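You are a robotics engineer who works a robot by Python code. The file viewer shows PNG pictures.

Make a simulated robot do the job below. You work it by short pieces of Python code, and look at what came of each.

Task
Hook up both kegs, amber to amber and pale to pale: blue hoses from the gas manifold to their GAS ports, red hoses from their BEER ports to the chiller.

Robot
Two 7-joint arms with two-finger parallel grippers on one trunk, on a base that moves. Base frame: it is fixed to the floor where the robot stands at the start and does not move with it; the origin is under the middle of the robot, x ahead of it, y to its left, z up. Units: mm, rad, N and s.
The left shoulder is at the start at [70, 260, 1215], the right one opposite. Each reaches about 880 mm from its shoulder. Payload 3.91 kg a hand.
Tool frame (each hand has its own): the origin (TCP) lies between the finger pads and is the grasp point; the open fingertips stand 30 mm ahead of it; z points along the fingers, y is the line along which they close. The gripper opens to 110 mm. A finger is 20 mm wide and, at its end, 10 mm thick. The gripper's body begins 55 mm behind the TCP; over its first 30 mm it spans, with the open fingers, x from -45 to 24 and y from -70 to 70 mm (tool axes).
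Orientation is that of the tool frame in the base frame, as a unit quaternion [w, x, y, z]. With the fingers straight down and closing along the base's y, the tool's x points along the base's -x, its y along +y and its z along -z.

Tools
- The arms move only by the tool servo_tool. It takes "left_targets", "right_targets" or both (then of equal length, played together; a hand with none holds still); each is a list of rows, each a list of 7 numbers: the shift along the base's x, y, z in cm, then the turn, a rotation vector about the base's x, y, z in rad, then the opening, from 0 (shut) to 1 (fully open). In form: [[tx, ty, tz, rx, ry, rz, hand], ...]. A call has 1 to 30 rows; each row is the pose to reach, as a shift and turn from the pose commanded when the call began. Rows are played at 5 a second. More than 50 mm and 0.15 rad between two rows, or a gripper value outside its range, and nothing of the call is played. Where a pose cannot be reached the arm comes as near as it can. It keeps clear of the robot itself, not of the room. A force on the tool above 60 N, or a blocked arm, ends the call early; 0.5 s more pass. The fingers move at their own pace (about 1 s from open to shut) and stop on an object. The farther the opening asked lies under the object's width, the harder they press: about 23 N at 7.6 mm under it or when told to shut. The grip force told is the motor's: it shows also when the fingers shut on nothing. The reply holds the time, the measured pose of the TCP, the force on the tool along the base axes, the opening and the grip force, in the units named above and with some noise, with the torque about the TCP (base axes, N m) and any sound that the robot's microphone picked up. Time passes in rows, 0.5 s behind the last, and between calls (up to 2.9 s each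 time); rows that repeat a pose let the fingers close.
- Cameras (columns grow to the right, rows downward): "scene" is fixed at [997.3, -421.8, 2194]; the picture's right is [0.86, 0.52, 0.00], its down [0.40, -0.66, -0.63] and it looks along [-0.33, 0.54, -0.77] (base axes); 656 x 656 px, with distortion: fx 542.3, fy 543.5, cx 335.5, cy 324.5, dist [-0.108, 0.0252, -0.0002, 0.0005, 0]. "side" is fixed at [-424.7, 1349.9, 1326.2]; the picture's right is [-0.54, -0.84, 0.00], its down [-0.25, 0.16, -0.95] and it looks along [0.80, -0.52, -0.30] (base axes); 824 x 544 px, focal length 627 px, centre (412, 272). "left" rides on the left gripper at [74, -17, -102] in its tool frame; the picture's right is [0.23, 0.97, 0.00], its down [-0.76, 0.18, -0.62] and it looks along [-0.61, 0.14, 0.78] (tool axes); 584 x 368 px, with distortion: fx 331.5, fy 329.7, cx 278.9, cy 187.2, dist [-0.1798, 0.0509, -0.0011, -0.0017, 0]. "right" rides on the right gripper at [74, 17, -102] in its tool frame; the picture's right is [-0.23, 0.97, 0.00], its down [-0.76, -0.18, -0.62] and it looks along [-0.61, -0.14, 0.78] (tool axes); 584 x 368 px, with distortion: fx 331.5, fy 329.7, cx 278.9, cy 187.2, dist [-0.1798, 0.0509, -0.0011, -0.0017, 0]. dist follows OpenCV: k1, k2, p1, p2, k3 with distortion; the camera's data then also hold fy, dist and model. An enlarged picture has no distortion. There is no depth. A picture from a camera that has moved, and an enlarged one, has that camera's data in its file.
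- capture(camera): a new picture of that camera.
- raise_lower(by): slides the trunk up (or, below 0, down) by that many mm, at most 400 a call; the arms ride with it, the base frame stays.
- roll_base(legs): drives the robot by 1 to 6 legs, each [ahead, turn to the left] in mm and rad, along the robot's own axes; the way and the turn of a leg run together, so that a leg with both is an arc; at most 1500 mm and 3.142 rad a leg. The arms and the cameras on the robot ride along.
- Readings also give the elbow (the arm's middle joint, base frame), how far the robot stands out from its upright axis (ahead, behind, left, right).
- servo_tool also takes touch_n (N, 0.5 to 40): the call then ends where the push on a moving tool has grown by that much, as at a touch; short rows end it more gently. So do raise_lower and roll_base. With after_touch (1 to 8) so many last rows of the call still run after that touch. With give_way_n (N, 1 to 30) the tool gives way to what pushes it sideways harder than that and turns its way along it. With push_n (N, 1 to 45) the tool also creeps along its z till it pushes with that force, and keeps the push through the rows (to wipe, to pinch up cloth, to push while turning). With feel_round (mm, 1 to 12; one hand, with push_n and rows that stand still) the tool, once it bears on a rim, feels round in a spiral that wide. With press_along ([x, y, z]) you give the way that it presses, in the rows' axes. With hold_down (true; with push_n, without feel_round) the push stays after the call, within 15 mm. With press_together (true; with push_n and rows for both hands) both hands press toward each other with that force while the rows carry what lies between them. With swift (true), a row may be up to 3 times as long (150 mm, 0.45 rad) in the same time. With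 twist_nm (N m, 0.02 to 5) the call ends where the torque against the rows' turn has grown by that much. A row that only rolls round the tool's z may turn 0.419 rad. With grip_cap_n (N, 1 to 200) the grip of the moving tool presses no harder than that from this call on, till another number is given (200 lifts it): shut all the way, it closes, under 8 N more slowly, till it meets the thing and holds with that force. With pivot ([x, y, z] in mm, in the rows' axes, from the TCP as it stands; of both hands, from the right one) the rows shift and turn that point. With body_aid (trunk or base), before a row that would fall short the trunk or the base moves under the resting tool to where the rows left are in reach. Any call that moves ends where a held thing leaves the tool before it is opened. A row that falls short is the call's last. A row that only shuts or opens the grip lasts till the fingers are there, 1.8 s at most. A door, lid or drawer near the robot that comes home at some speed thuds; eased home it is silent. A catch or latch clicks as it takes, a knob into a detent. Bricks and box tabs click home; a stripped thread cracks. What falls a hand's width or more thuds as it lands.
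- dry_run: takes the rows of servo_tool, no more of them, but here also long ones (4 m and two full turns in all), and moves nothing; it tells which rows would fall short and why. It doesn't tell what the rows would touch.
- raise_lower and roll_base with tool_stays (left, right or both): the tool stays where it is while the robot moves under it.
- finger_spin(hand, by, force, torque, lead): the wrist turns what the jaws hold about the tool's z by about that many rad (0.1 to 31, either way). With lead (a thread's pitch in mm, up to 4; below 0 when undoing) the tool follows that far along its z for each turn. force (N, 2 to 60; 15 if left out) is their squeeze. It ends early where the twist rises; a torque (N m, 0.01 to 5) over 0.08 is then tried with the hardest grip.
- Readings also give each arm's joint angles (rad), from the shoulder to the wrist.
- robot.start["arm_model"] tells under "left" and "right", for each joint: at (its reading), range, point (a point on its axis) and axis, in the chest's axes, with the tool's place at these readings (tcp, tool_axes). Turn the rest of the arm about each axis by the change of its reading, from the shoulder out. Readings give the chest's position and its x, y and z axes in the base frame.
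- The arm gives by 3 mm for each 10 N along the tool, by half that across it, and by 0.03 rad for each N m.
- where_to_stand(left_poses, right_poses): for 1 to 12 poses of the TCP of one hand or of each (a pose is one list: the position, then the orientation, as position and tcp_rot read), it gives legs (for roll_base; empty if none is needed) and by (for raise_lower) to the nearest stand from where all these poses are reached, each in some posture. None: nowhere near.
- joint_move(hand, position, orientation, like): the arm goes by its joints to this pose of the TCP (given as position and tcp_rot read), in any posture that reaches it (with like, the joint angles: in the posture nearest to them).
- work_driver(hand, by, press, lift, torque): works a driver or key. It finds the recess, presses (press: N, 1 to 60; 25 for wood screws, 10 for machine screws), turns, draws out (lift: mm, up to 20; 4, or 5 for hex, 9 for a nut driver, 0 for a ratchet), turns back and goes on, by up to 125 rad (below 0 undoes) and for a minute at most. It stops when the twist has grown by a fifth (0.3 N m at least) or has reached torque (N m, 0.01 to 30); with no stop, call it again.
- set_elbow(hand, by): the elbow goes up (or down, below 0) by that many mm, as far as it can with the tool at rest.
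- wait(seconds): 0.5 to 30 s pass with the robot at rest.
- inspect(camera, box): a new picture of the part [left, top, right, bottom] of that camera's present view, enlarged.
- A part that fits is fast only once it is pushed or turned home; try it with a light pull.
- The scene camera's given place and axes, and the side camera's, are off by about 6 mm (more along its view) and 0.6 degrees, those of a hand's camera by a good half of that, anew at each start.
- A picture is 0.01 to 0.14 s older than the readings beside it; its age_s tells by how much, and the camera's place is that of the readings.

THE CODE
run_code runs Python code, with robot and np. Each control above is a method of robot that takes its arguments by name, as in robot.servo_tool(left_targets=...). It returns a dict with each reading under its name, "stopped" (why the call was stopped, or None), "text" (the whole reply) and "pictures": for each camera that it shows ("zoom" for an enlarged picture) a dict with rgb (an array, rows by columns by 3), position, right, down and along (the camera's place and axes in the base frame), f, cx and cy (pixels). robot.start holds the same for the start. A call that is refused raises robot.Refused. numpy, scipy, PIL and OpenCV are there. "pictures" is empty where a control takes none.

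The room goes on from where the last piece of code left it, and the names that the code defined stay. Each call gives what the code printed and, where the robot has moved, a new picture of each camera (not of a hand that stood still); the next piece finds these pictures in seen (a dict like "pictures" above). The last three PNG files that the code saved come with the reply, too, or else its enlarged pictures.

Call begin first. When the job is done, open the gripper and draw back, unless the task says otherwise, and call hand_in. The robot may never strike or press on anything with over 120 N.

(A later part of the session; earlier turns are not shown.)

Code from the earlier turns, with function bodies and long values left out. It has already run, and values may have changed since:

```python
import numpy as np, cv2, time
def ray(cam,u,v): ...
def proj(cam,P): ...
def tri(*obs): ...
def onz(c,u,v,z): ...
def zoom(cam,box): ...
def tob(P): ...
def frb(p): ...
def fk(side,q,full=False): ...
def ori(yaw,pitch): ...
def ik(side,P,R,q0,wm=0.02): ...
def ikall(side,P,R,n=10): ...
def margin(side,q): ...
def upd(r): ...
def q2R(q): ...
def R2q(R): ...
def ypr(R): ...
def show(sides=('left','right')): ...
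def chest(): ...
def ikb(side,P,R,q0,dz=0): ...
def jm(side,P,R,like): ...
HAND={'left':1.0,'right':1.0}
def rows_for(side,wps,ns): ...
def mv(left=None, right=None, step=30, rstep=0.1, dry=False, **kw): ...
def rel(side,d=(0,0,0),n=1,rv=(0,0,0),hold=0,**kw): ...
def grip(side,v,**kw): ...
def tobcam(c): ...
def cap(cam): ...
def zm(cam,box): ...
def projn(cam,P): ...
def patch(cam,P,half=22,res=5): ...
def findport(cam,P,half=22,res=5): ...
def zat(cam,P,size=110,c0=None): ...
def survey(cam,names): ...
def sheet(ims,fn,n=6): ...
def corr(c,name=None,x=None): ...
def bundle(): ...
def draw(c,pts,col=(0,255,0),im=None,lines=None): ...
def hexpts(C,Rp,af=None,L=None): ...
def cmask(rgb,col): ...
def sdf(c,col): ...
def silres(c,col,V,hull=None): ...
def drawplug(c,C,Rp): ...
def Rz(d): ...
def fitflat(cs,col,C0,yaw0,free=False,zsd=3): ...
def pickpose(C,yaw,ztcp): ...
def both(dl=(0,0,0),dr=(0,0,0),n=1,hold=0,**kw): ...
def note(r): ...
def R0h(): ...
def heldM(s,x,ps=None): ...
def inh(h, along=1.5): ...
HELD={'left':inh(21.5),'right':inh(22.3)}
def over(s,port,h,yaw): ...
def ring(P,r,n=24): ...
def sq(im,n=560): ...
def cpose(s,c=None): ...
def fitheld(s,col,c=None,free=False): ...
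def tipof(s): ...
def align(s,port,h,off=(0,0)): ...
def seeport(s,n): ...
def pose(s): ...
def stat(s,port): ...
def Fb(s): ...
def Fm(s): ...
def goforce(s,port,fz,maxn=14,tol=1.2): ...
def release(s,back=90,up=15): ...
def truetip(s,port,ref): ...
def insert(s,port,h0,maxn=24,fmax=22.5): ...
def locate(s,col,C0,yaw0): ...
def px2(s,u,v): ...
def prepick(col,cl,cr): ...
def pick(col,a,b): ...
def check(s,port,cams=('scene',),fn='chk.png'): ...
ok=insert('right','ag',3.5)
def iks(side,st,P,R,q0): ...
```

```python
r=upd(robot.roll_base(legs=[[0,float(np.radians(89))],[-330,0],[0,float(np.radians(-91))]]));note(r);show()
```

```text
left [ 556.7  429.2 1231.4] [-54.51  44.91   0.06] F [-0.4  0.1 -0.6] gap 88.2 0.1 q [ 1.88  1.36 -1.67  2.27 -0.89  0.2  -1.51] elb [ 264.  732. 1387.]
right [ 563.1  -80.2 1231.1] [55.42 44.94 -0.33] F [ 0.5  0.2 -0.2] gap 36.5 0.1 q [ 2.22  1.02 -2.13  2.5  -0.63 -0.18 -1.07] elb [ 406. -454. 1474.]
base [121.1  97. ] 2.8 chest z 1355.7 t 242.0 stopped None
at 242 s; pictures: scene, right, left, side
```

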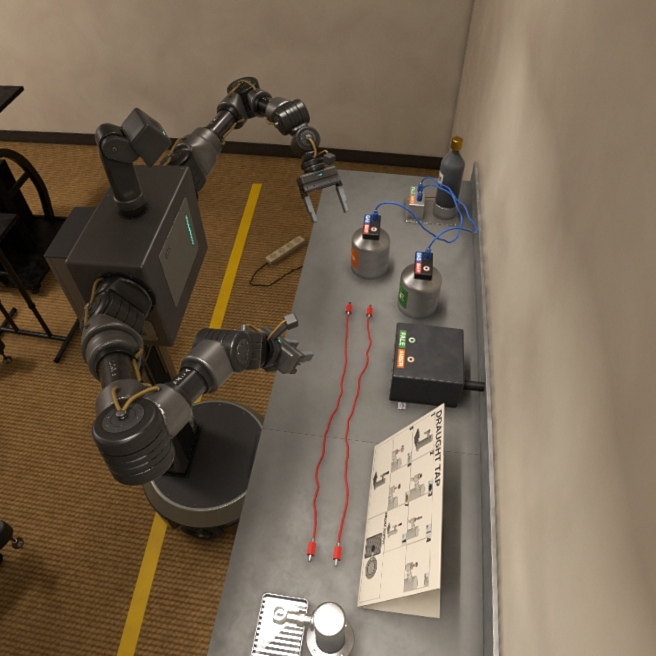

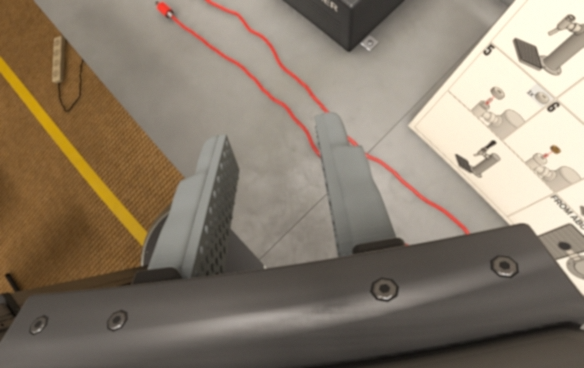

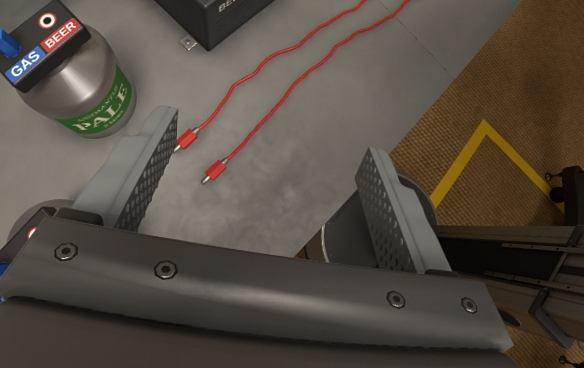

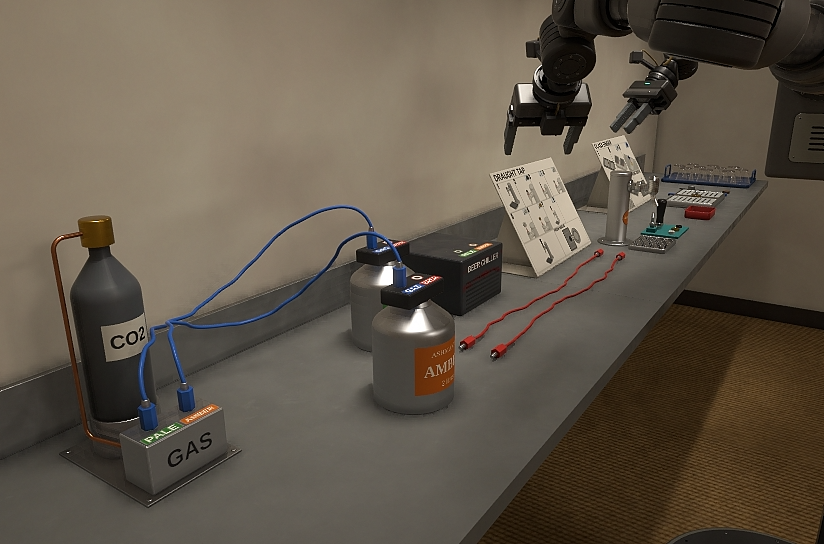

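```python
HAND['left']=HAND['right']=0.38
L=[((640,400,1080),ori(-88,95)),((696,402,905),ori(-90,105))]
R=[((640,-320,1080),ori(88,95)),((689,-372,905),ori(90,105))]
print(mv(L,R,step=25,dry=True))
mv(L,R,step=25);show()
```

```text
every row is in reach
left [696.2 402.9 904.4] [-9.0050e+01  1.0469e+02  4.0000e-02] F [ 0.1  0.5 -0.4] gap 41.8 0.1 q [ 1.46  0.25 -2.21  1.12 -1.12  0.01 -2.24] elb [ 541.  448. 1301.]
right [ 688.6 -371.3  905.6] [ 9.0120e+01  1.0511e+02 -1.0000e-02] F [-0.3 -0.2 -0.2] gap 41.9 0.2 q [ 1.45  0.7  -2.18  1.19 -1.05 -0.06 -2.53] elb [ 514. -367. 1307.]
base [121.1  97. ] 2.9 chest z 1358.4 t 247.1 stopped None
at 247 s; pictures: scene, right, left, side
```

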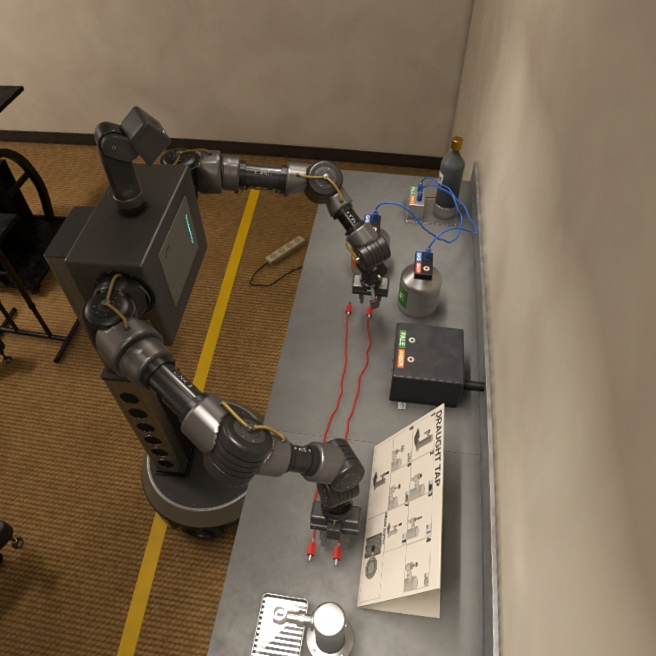

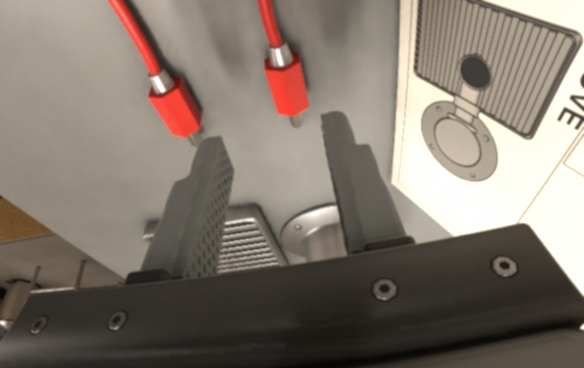

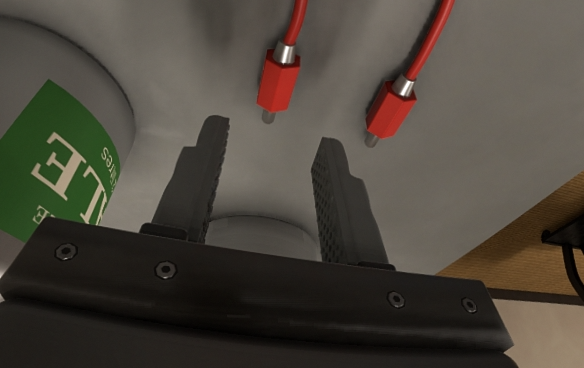

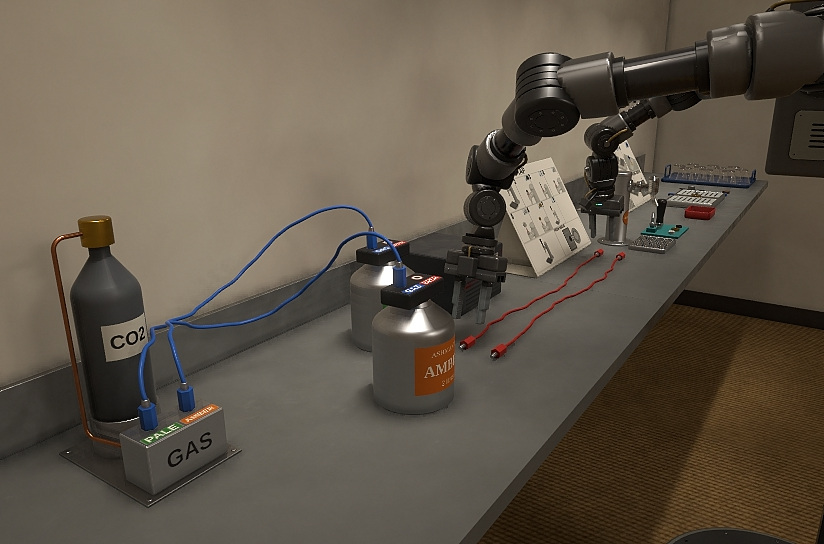

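```python
pa,pb_=prepick('r',px2('left',279,82),px2('right',287,85));print(pa,pb_)
```

```text
C [697.5 405.2 830.3] yaw 89.7 af,L [17.6 30. ] pitch,roll [ 0.2 -1. ] med 0.08
C [ 697.3 -382.9  830.3] yaw -90.0 af,L [17.6 30. ] pitch,roll [0.1 1.9] med 0.1
C [697.1 405.8 830.3] yaw 89.7 af,L [17.6 30. ] pitch,roll [-1.2 -0.1] med 0.08
C [ 698.  -381.   830.3] yaw -90.3 af,L [17.6 30. ] pitch,roll [-0.1 -0.1] med 0.06
left [698.  398.  868.1] [-8.9980e+01  1.0528e+02 -1.0000e-02] F [-0.3 -0.3 -0.2] gap 41.8 0.2 q [ 1.37  0.2  -2.2   0.98 -1.1  -0.   -2.3 ] elb [ 538.  428. 1266.]
right [ 699.2 -374.4  867.3] [ 9.0090e+01  1.0507e+02 -9.0000e-02] F [-0.6  0.8 -0.3] gap 41.9 0.1 q [ 1.36  0.63 -2.19  1.02 -0.98 -0.01 -2.59] elb [ 522. -345. 1275.]
base [121.1  97. ] 2.9 chest z 1358.0 t 248.3 stopped None
(array([697.29602514, 405.51987248, 830.30686434]), np.float64(89.65358704032822)) (array([ 697.69119959, -381.93311151,  830.31363094]), np.float64(-90.28171149173161))
at 248 s; pictures: scene, right, left, side, pick.png
```

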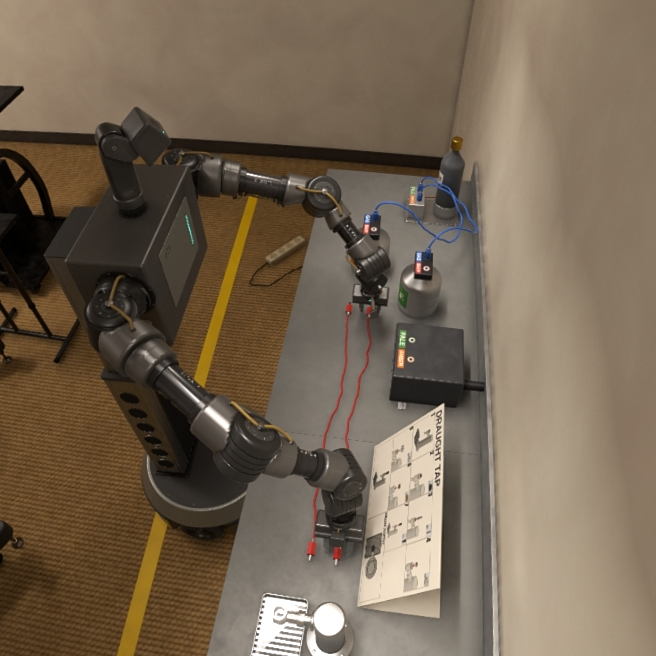

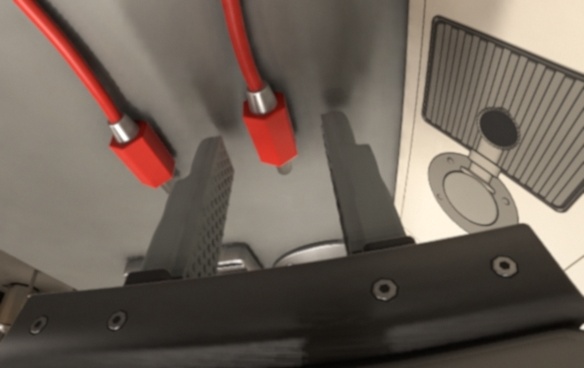

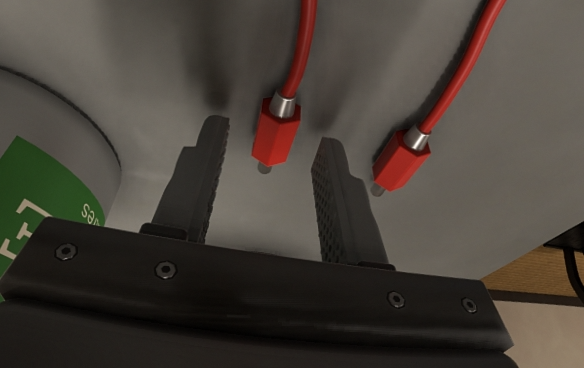

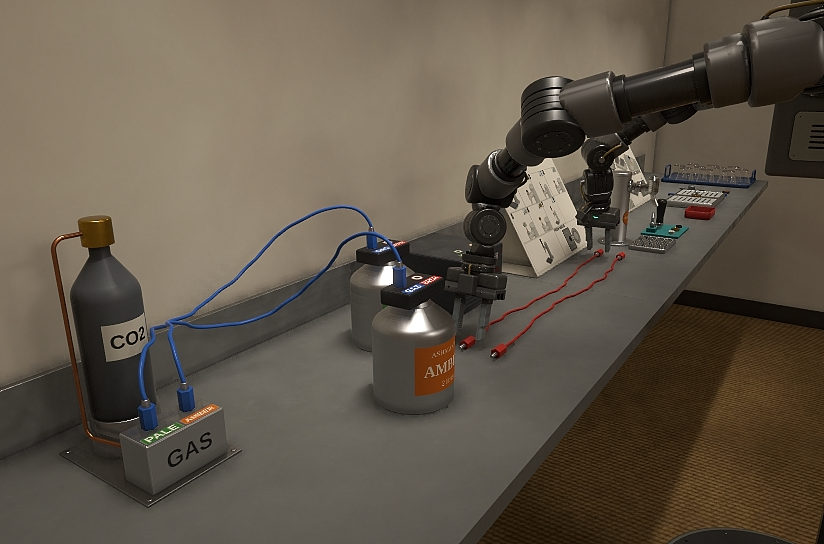

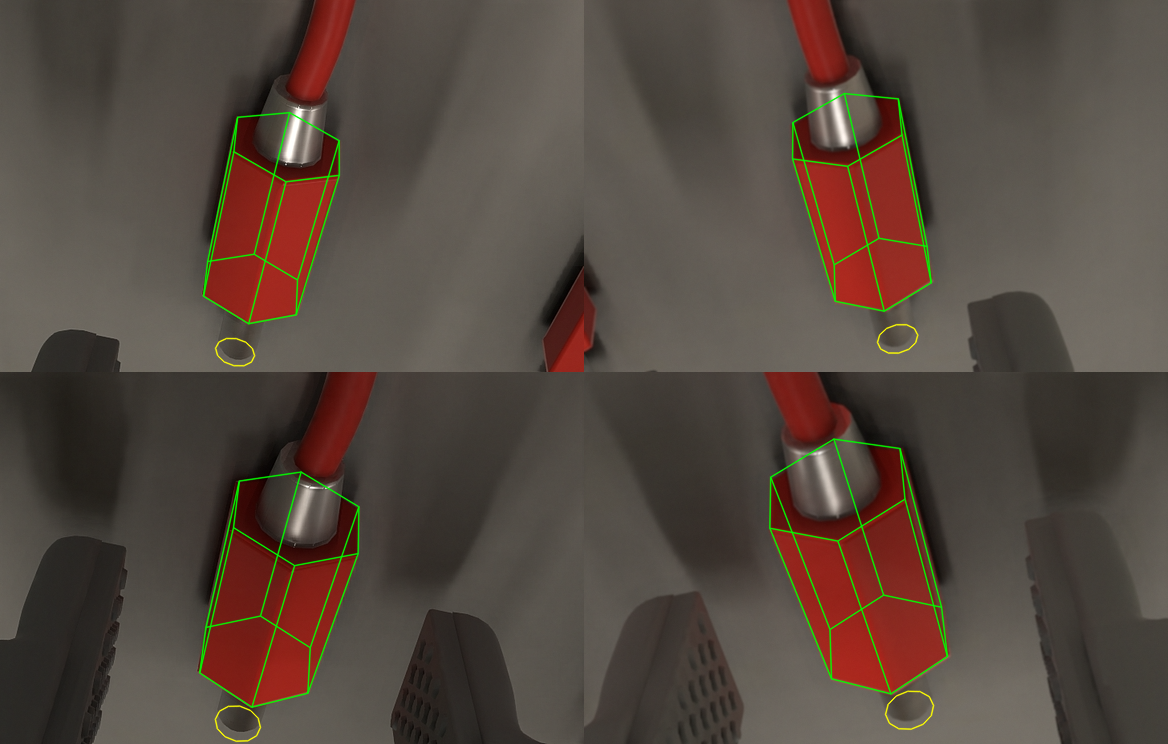

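```python
pick('r',pa,pb_)
```

```text
>> stopped in row 10 (left hand): the force on the tool changed by as much as was asked; the commanded pose now lies on the row's line, as far along as the tool got
>> stopped in row 10 (right hand): the force on the tool changed by as much as was asked; the commanded pose now lies on the row's line, as far along as the tool got
left [697.2 398.3 851.6] [-9.058e+01  1.053e+02 -6.000e-02] F [1.  0.6 1.3] gap 41.5 0.1 q [ 1.33  0.18 -2.21  0.93 -1.07  0.   -2.32] elb [ 536.  421. 1252.]
right [ 698.6 -376.7  852.1] [ 8.9530e+01  1.0508e+02 -7.0000e-02] F [ 0.3 -0.5  0. ] gap 41.6 0.0 q [ 1.32  0.61 -2.19  0.96 -0.95 -0.   -2.59] elb [ 520. -341. 1260.]
base [121.1  97. ] 2.9 chest z 1357.9 t 254.8 stopped stopped in row 10 (right hand): the force on the tool changed by as much as was asked; the commanded pose now lies on the row's line, as far along as the tool got
left [697.3 399.2 851.4] [-9.0560e+01  1.0532e+02  1.0000e-02] F [-0.  -0.3 -0.1] gap 19.7 23.3 q [ 1.33  0.18 -2.21  0.93 -1.07  0.   -2.32] elb [ 536.  421. 1252.]
right [ 699.  -377.   852.4] [ 8.9590e+01  1.0504e+02 -5.0000e-02] F [-0.2  0.4 -0.5] gap 20.0 23.1 q [ 1.32  0.61 -2.19  0.96 -0.95  0.   -2.59] elb [ 522. -340. 1260.]
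base [121.1  97. ] 2.9 chest z 1358.0 t 257.6 stopped None
left [697.6 391.4 891.7] [-9.0500e+01  1.0533e+02  1.0000e-02] F [-0.3  0.   0. ] gap 19.7 22.7 q [ 1.4   0.22 -2.14  1.05 -1.16 -0.04 -2.28] elb [ 540.  440. 1278.]
right [ 698.4 -368.7  892. ] [8.9540e+01 1.0515e+02 5.0000e-02] F [ 0.1  0.4 -0.8] gap 20.0 22.9 q [ 1.41  0.66 -2.17  1.1  -1.03 -0.04 -2.54] elb [ 521. -354. 1294.]
base [121.1  97. ] 2.9 chest z 1359.0 t 259.0 stopped None
left held [-2.1  0.1 23.  -1.9 -0.1 -0.5] depth 21.7 med 0.13
right held [-0.4 -0.3 22.4  2.3 -0.1 -3.3] depth 21.5 med 0.17
at 259 s; pictures: scene, right, left, side, pick.png
```

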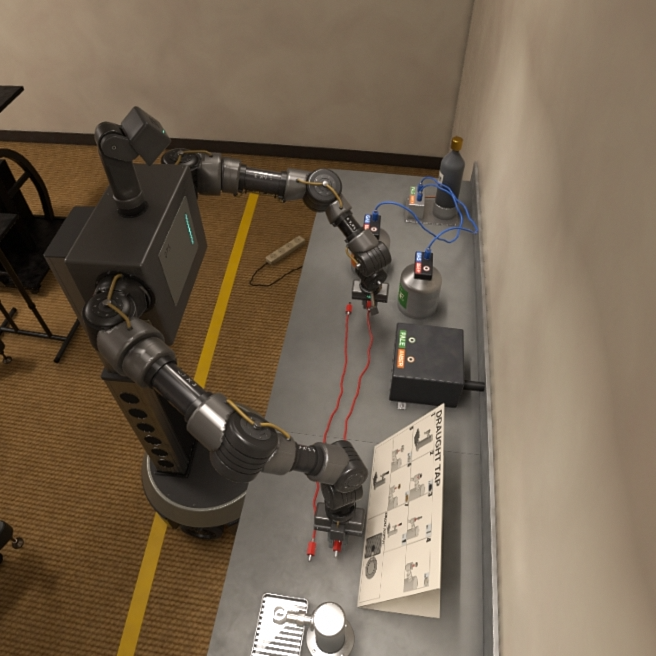

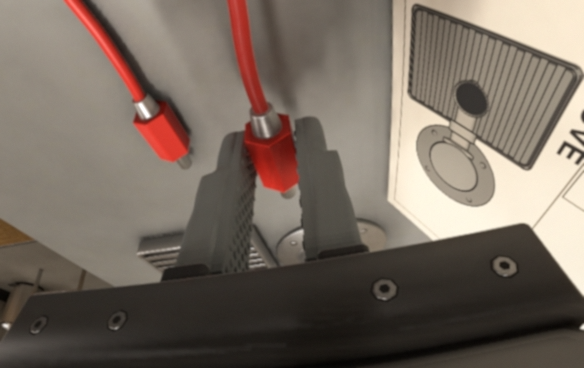

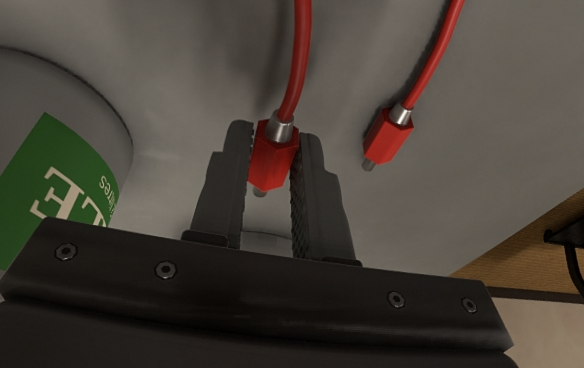

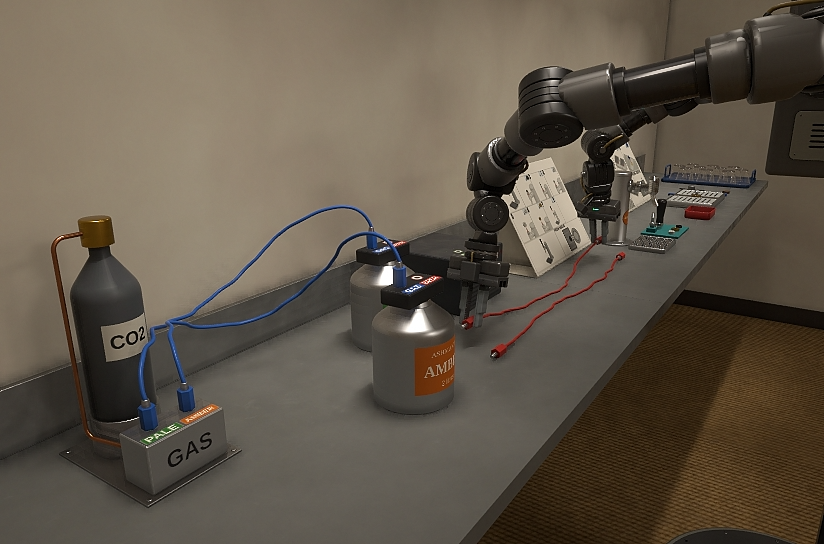

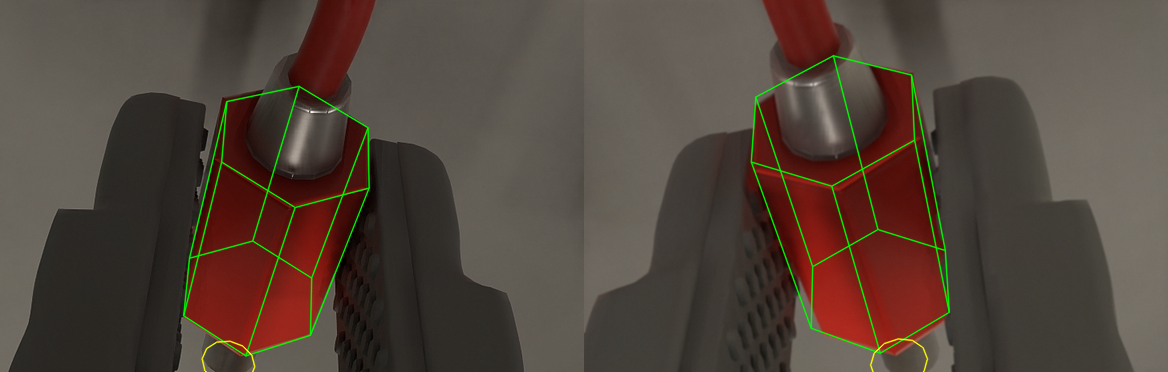

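```python
HELD['left']=inh(22.5,1.5);HELD['right']=inh(21.8,0.8)
L=[((650,380,1070),ori(-88,98)),((600,390,1230),ori(-60,60))]
R=[((640,-310,1070),ori(87,98)),((590,-230,1230),ori(60,60))]
print(mv(L,R,step=22,rstep=0.07,dry=True))
mv(L,R,step=22,rstep=0.07);show()
L=[((650,420,1240),ori(-30,35)),((720,440,1220),ori(-5,15))]
R=[((650,-80,1240),ori(45,35)),((720,120,1200),ori(25,15))]
print(mv(L,R,step=20,rstep=0.07,dry=True))
mv(L,R,step=20,rstep=0.07);show()
```

```text
every row is in reach
left [ 599.6  389.  1229.2] [-60.25  59.85   0.07] F [ 0.  -0.4 -1.2] gap 19.7 23.0 q [ 2.02  1.01 -1.81  2.1  -1.03  0.25 -1.47] elb [ 368.  679. 1447.]
right [ 587.8 -227.5 1230.9] [ 6.033e+01  6.004e+01 -2.000e-02] F [-0.5  0.3 -0.6] gap 20.0 23.3 q [ 2.12  1.26 -1.84  2.18 -1.14  0.3  -1.53] elb [ 346. -500. 1424.]
base [121.1  97. ] 2.9 chest z 1357.8 t 264.5 stopped None
every row is in reach
left [ 720.   440.9 1221.5] [-4.61 14.99 -0.07] F [ 0.7  0.7 -0.7] gap 19.7 22.9 q [ 1.5   1.11 -1.78  2.17 -0.   -0.92 -1.51] elb [ 353.  701. 1337.]
right [ 720.1  119.7 1200.9] [ 2.484e+01  1.505e+01 -2.000e-02] F [ 0.2 -0.4 -0.3] gap 20.0 22.5 q [ 1.56  0.38 -1.85  2.04 -0.15 -1.24 -1.23] elb [ 570. -255. 1344.]
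base [121.1  97. ] 2.9 chest z 1357.5 t 270.1 stopped None
at 270 s; pictures: scene, right, left, side
```

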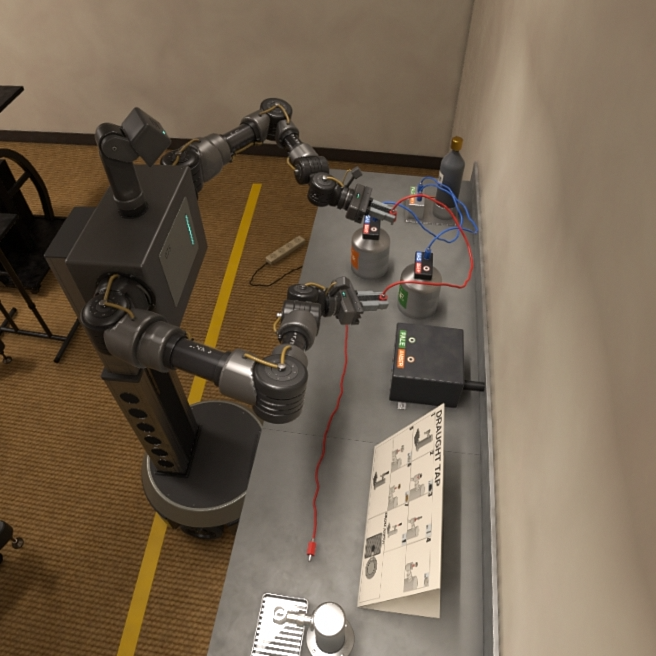

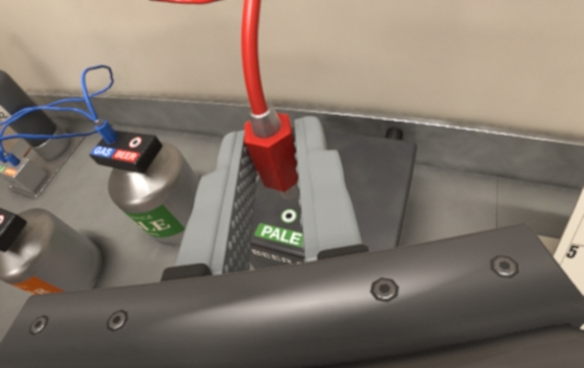

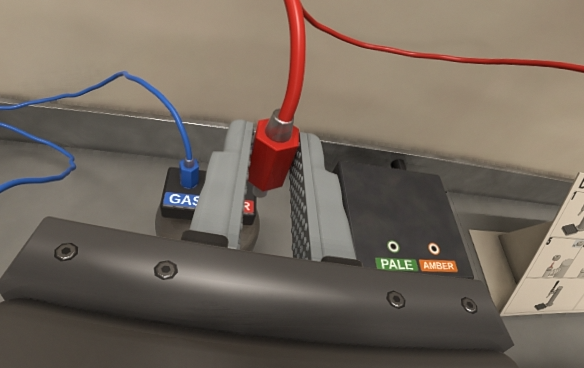

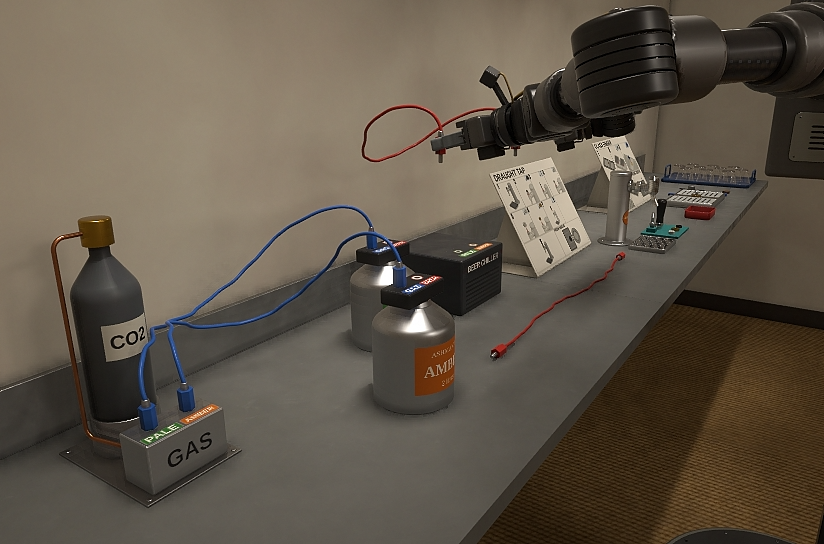

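```python
upd(robot.raise_lower(by=-50))
L=[((800,440,1110),ori(0,15)),over('left','pb',13,0)]
R=[((780,170,1080),ori(20,15)),over('right','cp',50,20)]
print(mv(L,R,step=12,dry=True))
mv(L,R,step=12);rel('left',hold=1);show();truetip('left','pb','pb');check('left','pb',('side',))
```

```text
every row is in reach
left [ 839.2  441.1 1072. ] [-0.36 15.22  0.09] F [-0.6 -0.2 -0.2] gap 19.7 23.2 q [ 1.33  0.81 -1.82  1.62  0.23 -0.75 -1.58] elb [ 435.  630. 1235.]
right [ 815.3  200.3 1040.6] [20.23 14.93 -0.03] F [ 0.2  0.2 -1.3] gap 20.0 23.0 q [ 1.41  0.05 -2.05  1.37  0.12 -1.02 -1.27] elb [ 573. -131. 1234.]
base [121.1  97. ] 2.9 chest z 1308.9 t 276.3 stopped None
true tip [ 1.3 -2.3 12.7] seen off [-0.7  0.9  0. ] 0.77
tip-port [ 0.6 -1.4 13.1]
at 276 s; pictures: scene, right, left, side, chk.png
```

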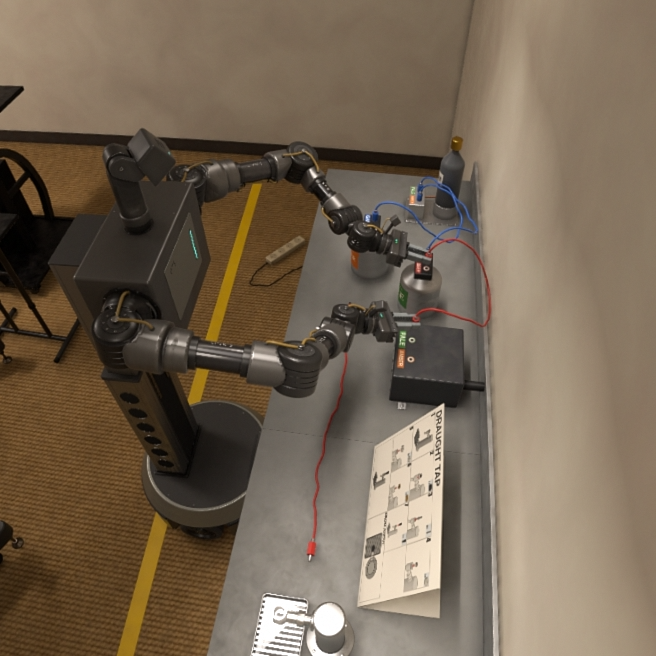

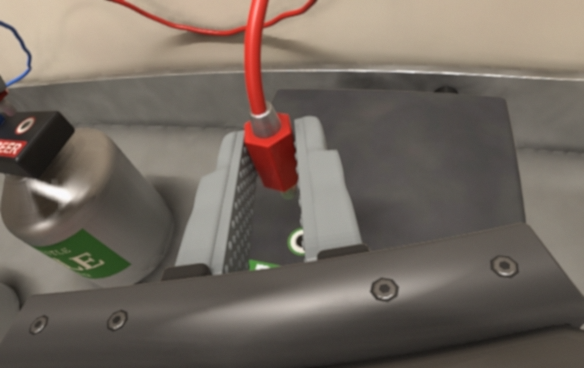

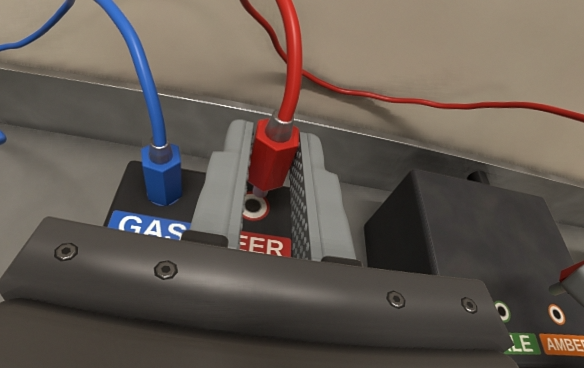

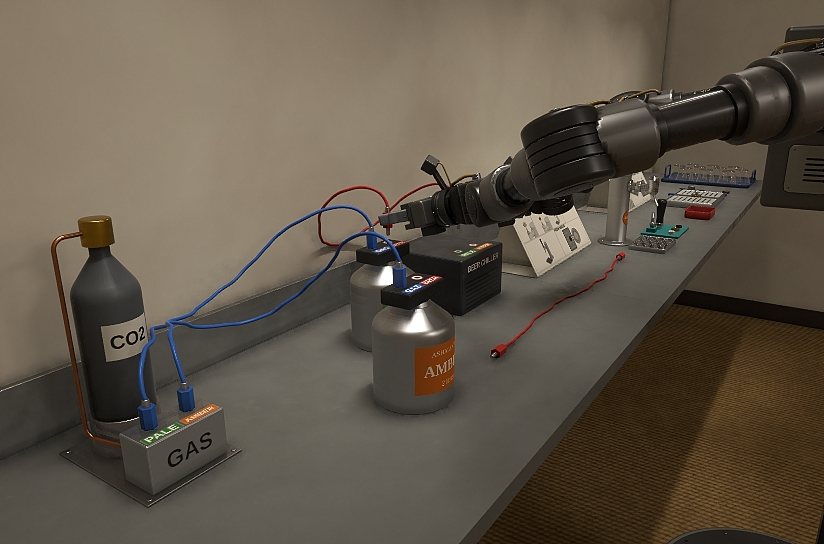

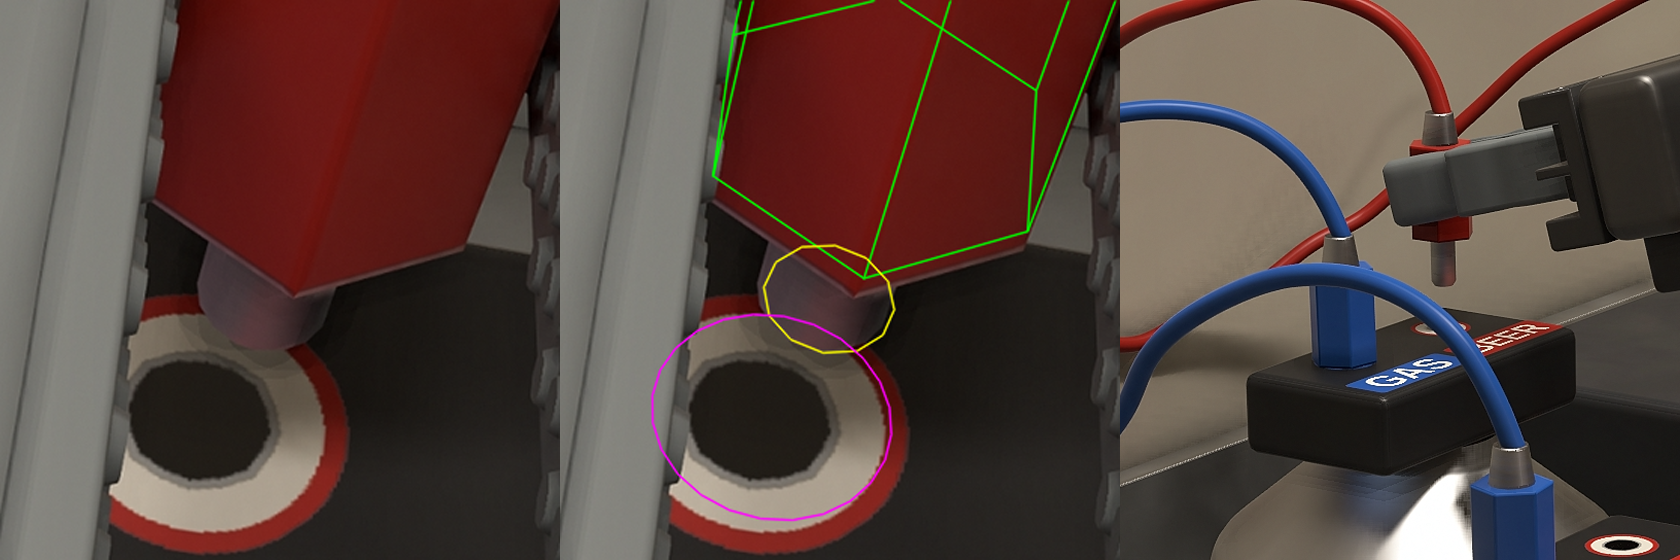

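```python
rel('left',(-.9,2.0,-9.5),n=3,hold=1);check('left','pb',('side',))
```

```text
tip-port [-0.7  2.   4.3]
at 277 s; pictures: scene, left, side, chk.png
```

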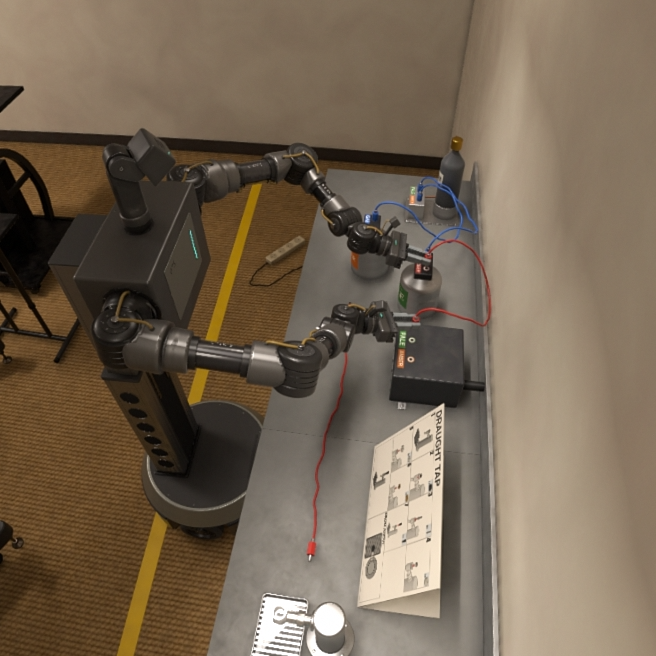

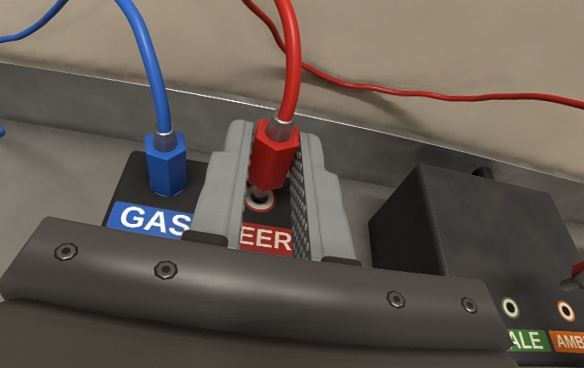

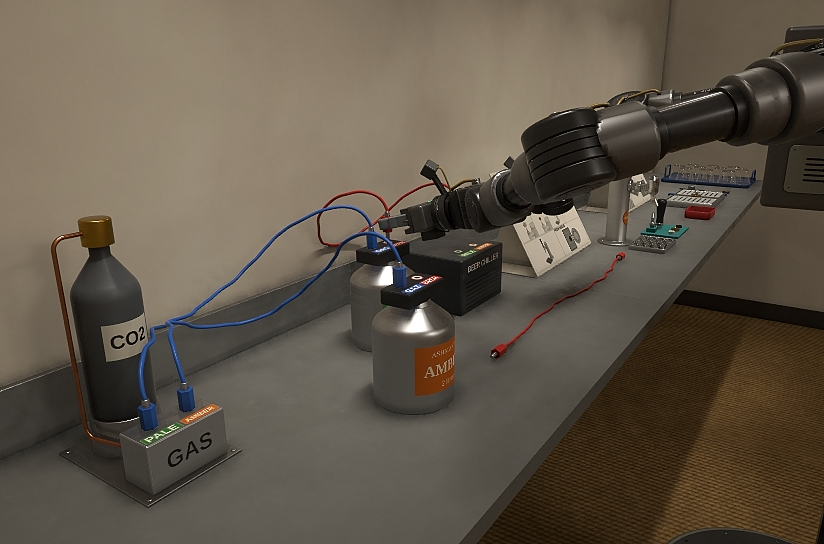

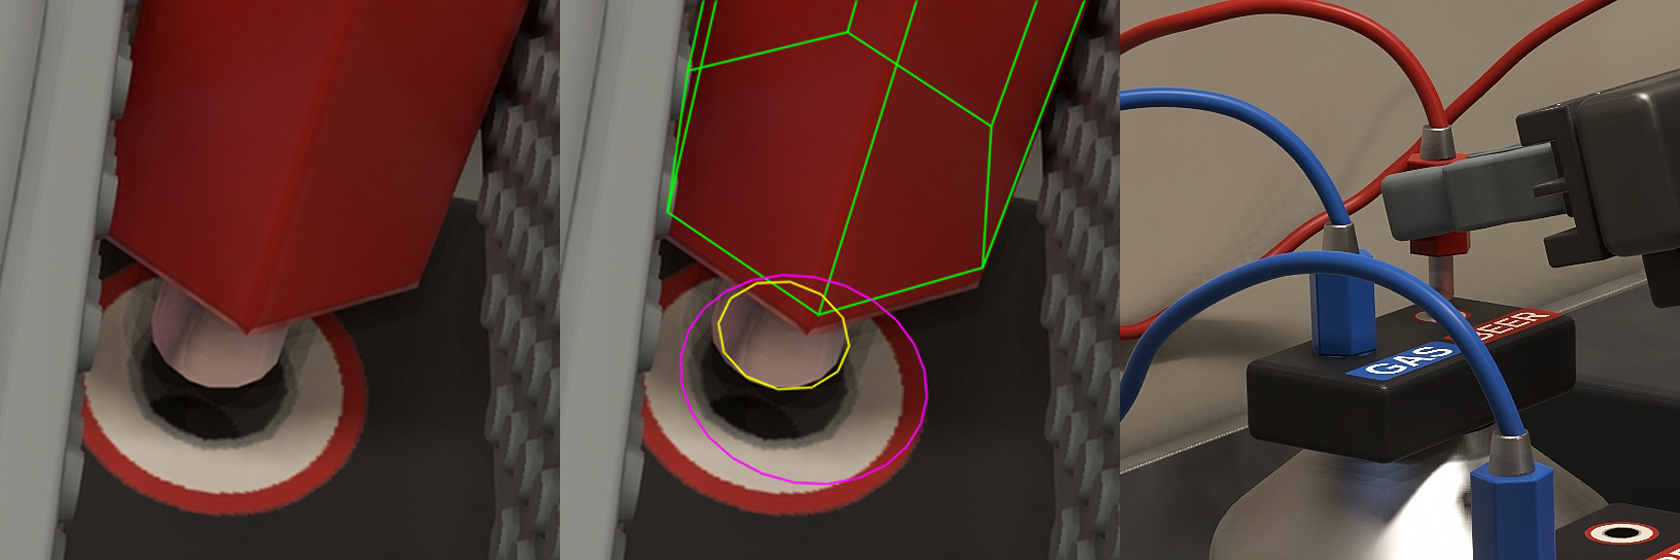

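```python
def pulltest(s,port):
    for i in range(10):
        F=Fm(s)
        if F[2]<-3: break
        d=np.clip(F[:2]*0.25,-1,1)
        rel(s,(d[0],d[1],float(np.clip((F[2]+4)*0.35,0.8,2.5))),hold=2);stat(s,port)
    print('pull',Fm(s).round(1));return Fm(s)[2]<-3
ok=insert('left','pb',4.0);print(ok)
if ok: pulltest('left','pb')
check('left','pb',('side',))
```

```text
left pb tip-port [ 0.3  0.6 -4.5] F [ 3.2 -0.5  2.1] M [ 0.   -0.1  -0.01] gap 19.7
left pb tip-port [ 1.   0.8 -5.2] F [ 2.5 -1.3  2.7] M [-0.06 -0.08 -0.06] gap 19.7
left pb tip-port [ 0.9  0.5 -6.1] F [-0.1 -0.7  4.5] M [-0.05 -0.06 -0.04] gap 19.7
left pb tip-port [ 0.3  0.5 -9.1] F [-0.5 -0.4  3.9] M [-0.03 -0.03  0.  ] gap 19.7
left pb tip-port [  0.6   0.9 -10.6] F [ 0.1 -1.1  4.6] M [-0.01 -0.06 -0.01] gap 19.7
left pb tip-port [  0.9   1.4 -11.7] F [ 0.4 -0.2  4.8] M [-0.02 -0.12  0.  ] gap 19.7
left pb tip-port [  1.4   1.3 -10.6] F [-2.1 -0.2  7.7] M [-0.03 -0.09 -0.01] gap 19.7
left pb tip-port [  1.    0.8 -12.2] F [-0.4 -0.5  8.2] M [-0.05 -0.2   0.  ] gap 19.7
left pb tip-port [  1.1   1.4 -11.7] F [-0.1  0.4 10.6] M [-0.03 -0.22 -0.02] gap 19.7
left pb tip-port [  0.4   1.6 -12.6] F [-0.5 -1.1 11.5] M [-0.01 -0.25  0.02] gap 19.7
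left pb tip-port [  0.6   1.4 -13.2] F [-1.7 -0.1 13.1] M [-0.02 -0.23  0.04] gap 19.7
left pb tip-port [  1.1   0.7 -13.1] F [-1.5 -0.4 14.6] M [-0.   -0.23 -0.03] gap 19.7
>> heard: snap
left pb tip-port [  0.5   0.7 -17.2] F [-0.1  0.5 10.6] M [-0.03 -0.26  0.02] gap 19.7
True
left pb tip-port [  0.3   0.1 -16.8] F [ 0.3 -0.7  7.3] M [-0.04 -0.21 -0.01] gap 19.7
left pb tip-port [  0.8   0.5 -17. ] F [ 0.4 -0.8  3.2] M [-0.09 -0.19 -0.02] gap 19.7
left pb tip-port [  1.    0.4 -16.6] F [ 1.1 -0.5 -0.2] M [-0.02 -0.04 -0.03] gap 19.7
left pb tip-port [  1.3   0.8 -17.1] F [-2.2  0.4 -5.7] M [-0.01  0.13 -0.01] gap 19.7
pull [-0.9 -0.6 -4.3]
tip-port [  1.3   0.8 -17.1]
at 291 s; pictures: scene, left, side, chk.png
```

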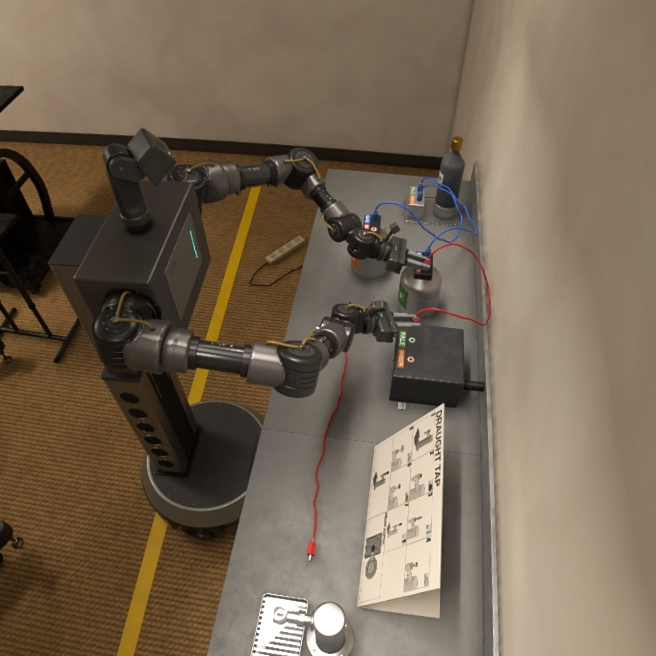

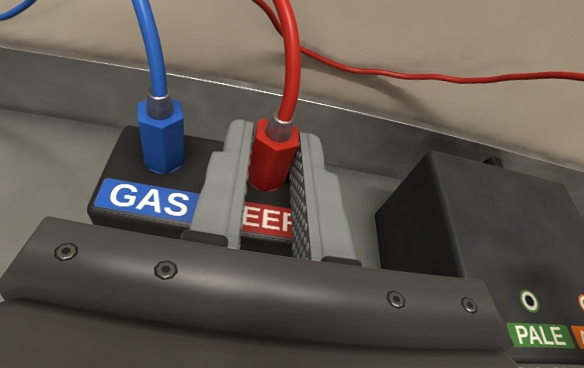

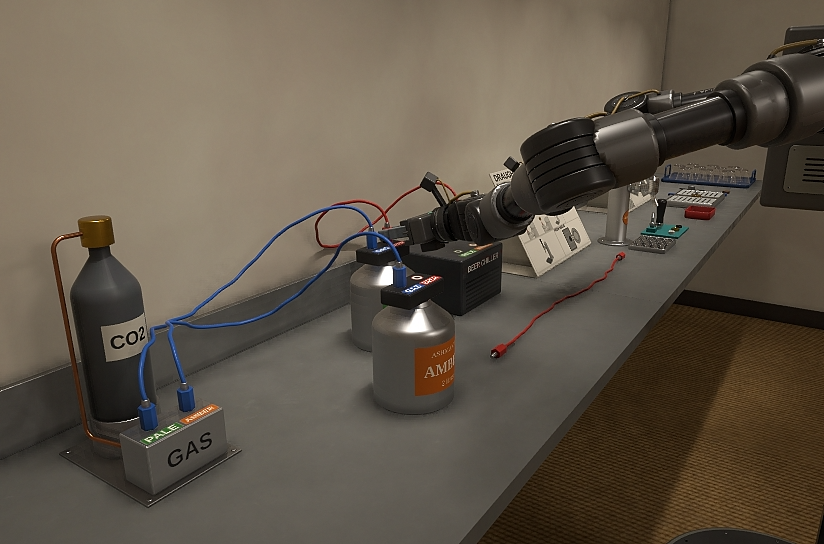

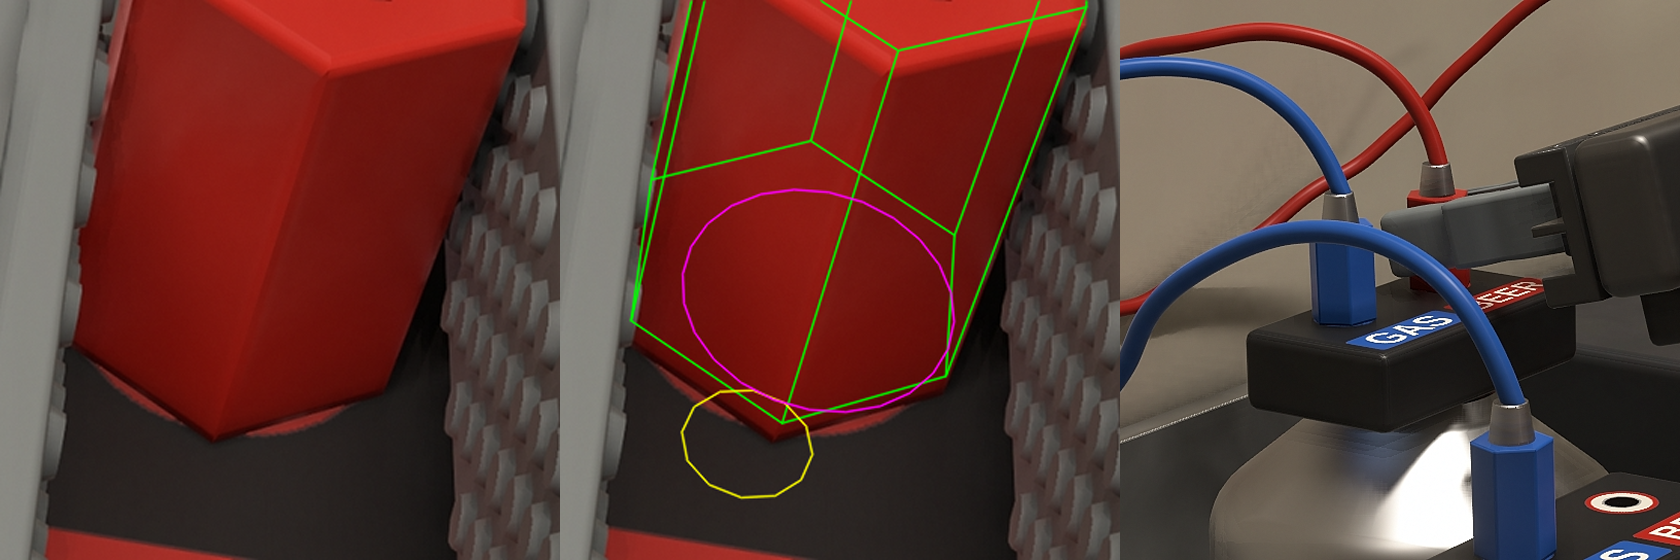

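```python
rel('left',(0,0,-2),hold=1);release('left',back=100,up=40)
mv(right=over('right','cp',13,20),step=8);rel('right',hold=1);truetip('right','cp','cp');truetip('right','cp','ca');check('right','cp',('side',));show()
```

```text
left [ 743.   443.5 1113.1] [-0.31 15.06 -0.  ] F [ 1.1  0.4 -0.6] gap 36.9 0.0 q [ 1.33  1.02 -1.8   2.04  0.32 -0.95 -1.73] elb [ 380.  679. 1247.]
base [121.1  97. ] 2.9 chest z 1308.7 t 295.9 stopped None
true tip [-0.8 -0.6 14.3] seen off [0.4 0.5 0. ] 0.84
true tip [-1.6  0.1 14.3] seen off [ 1.2 -0.2  0. ] 0.93
tip-port [-0.8  0.1 13.3]
left [ 743.8  444.1 1112.6] [-0.34 15.07  0.05] F [0.2 0.  0.3] gap 36.9 0.0 q [ 1.33  1.02 -1.8   2.03  0.32 -0.95 -1.73] elb [ 380.  679. 1247.]
right [ 812.8  201.8 1003. ] [20.18 14.88 -0.07] F [ 0.1 -0.1  0.2] gap 20.0 22.7 q [ 1.36  0.01 -2.13  1.29  0.2  -0.99 -1.26] elb [ 566. -114. 1211.]
base [121.1  97. ] 2.9 chest z 1308.7 t 298.1 stopped None
at 298 s; pictures: scene, right, left, side, chk.png
```

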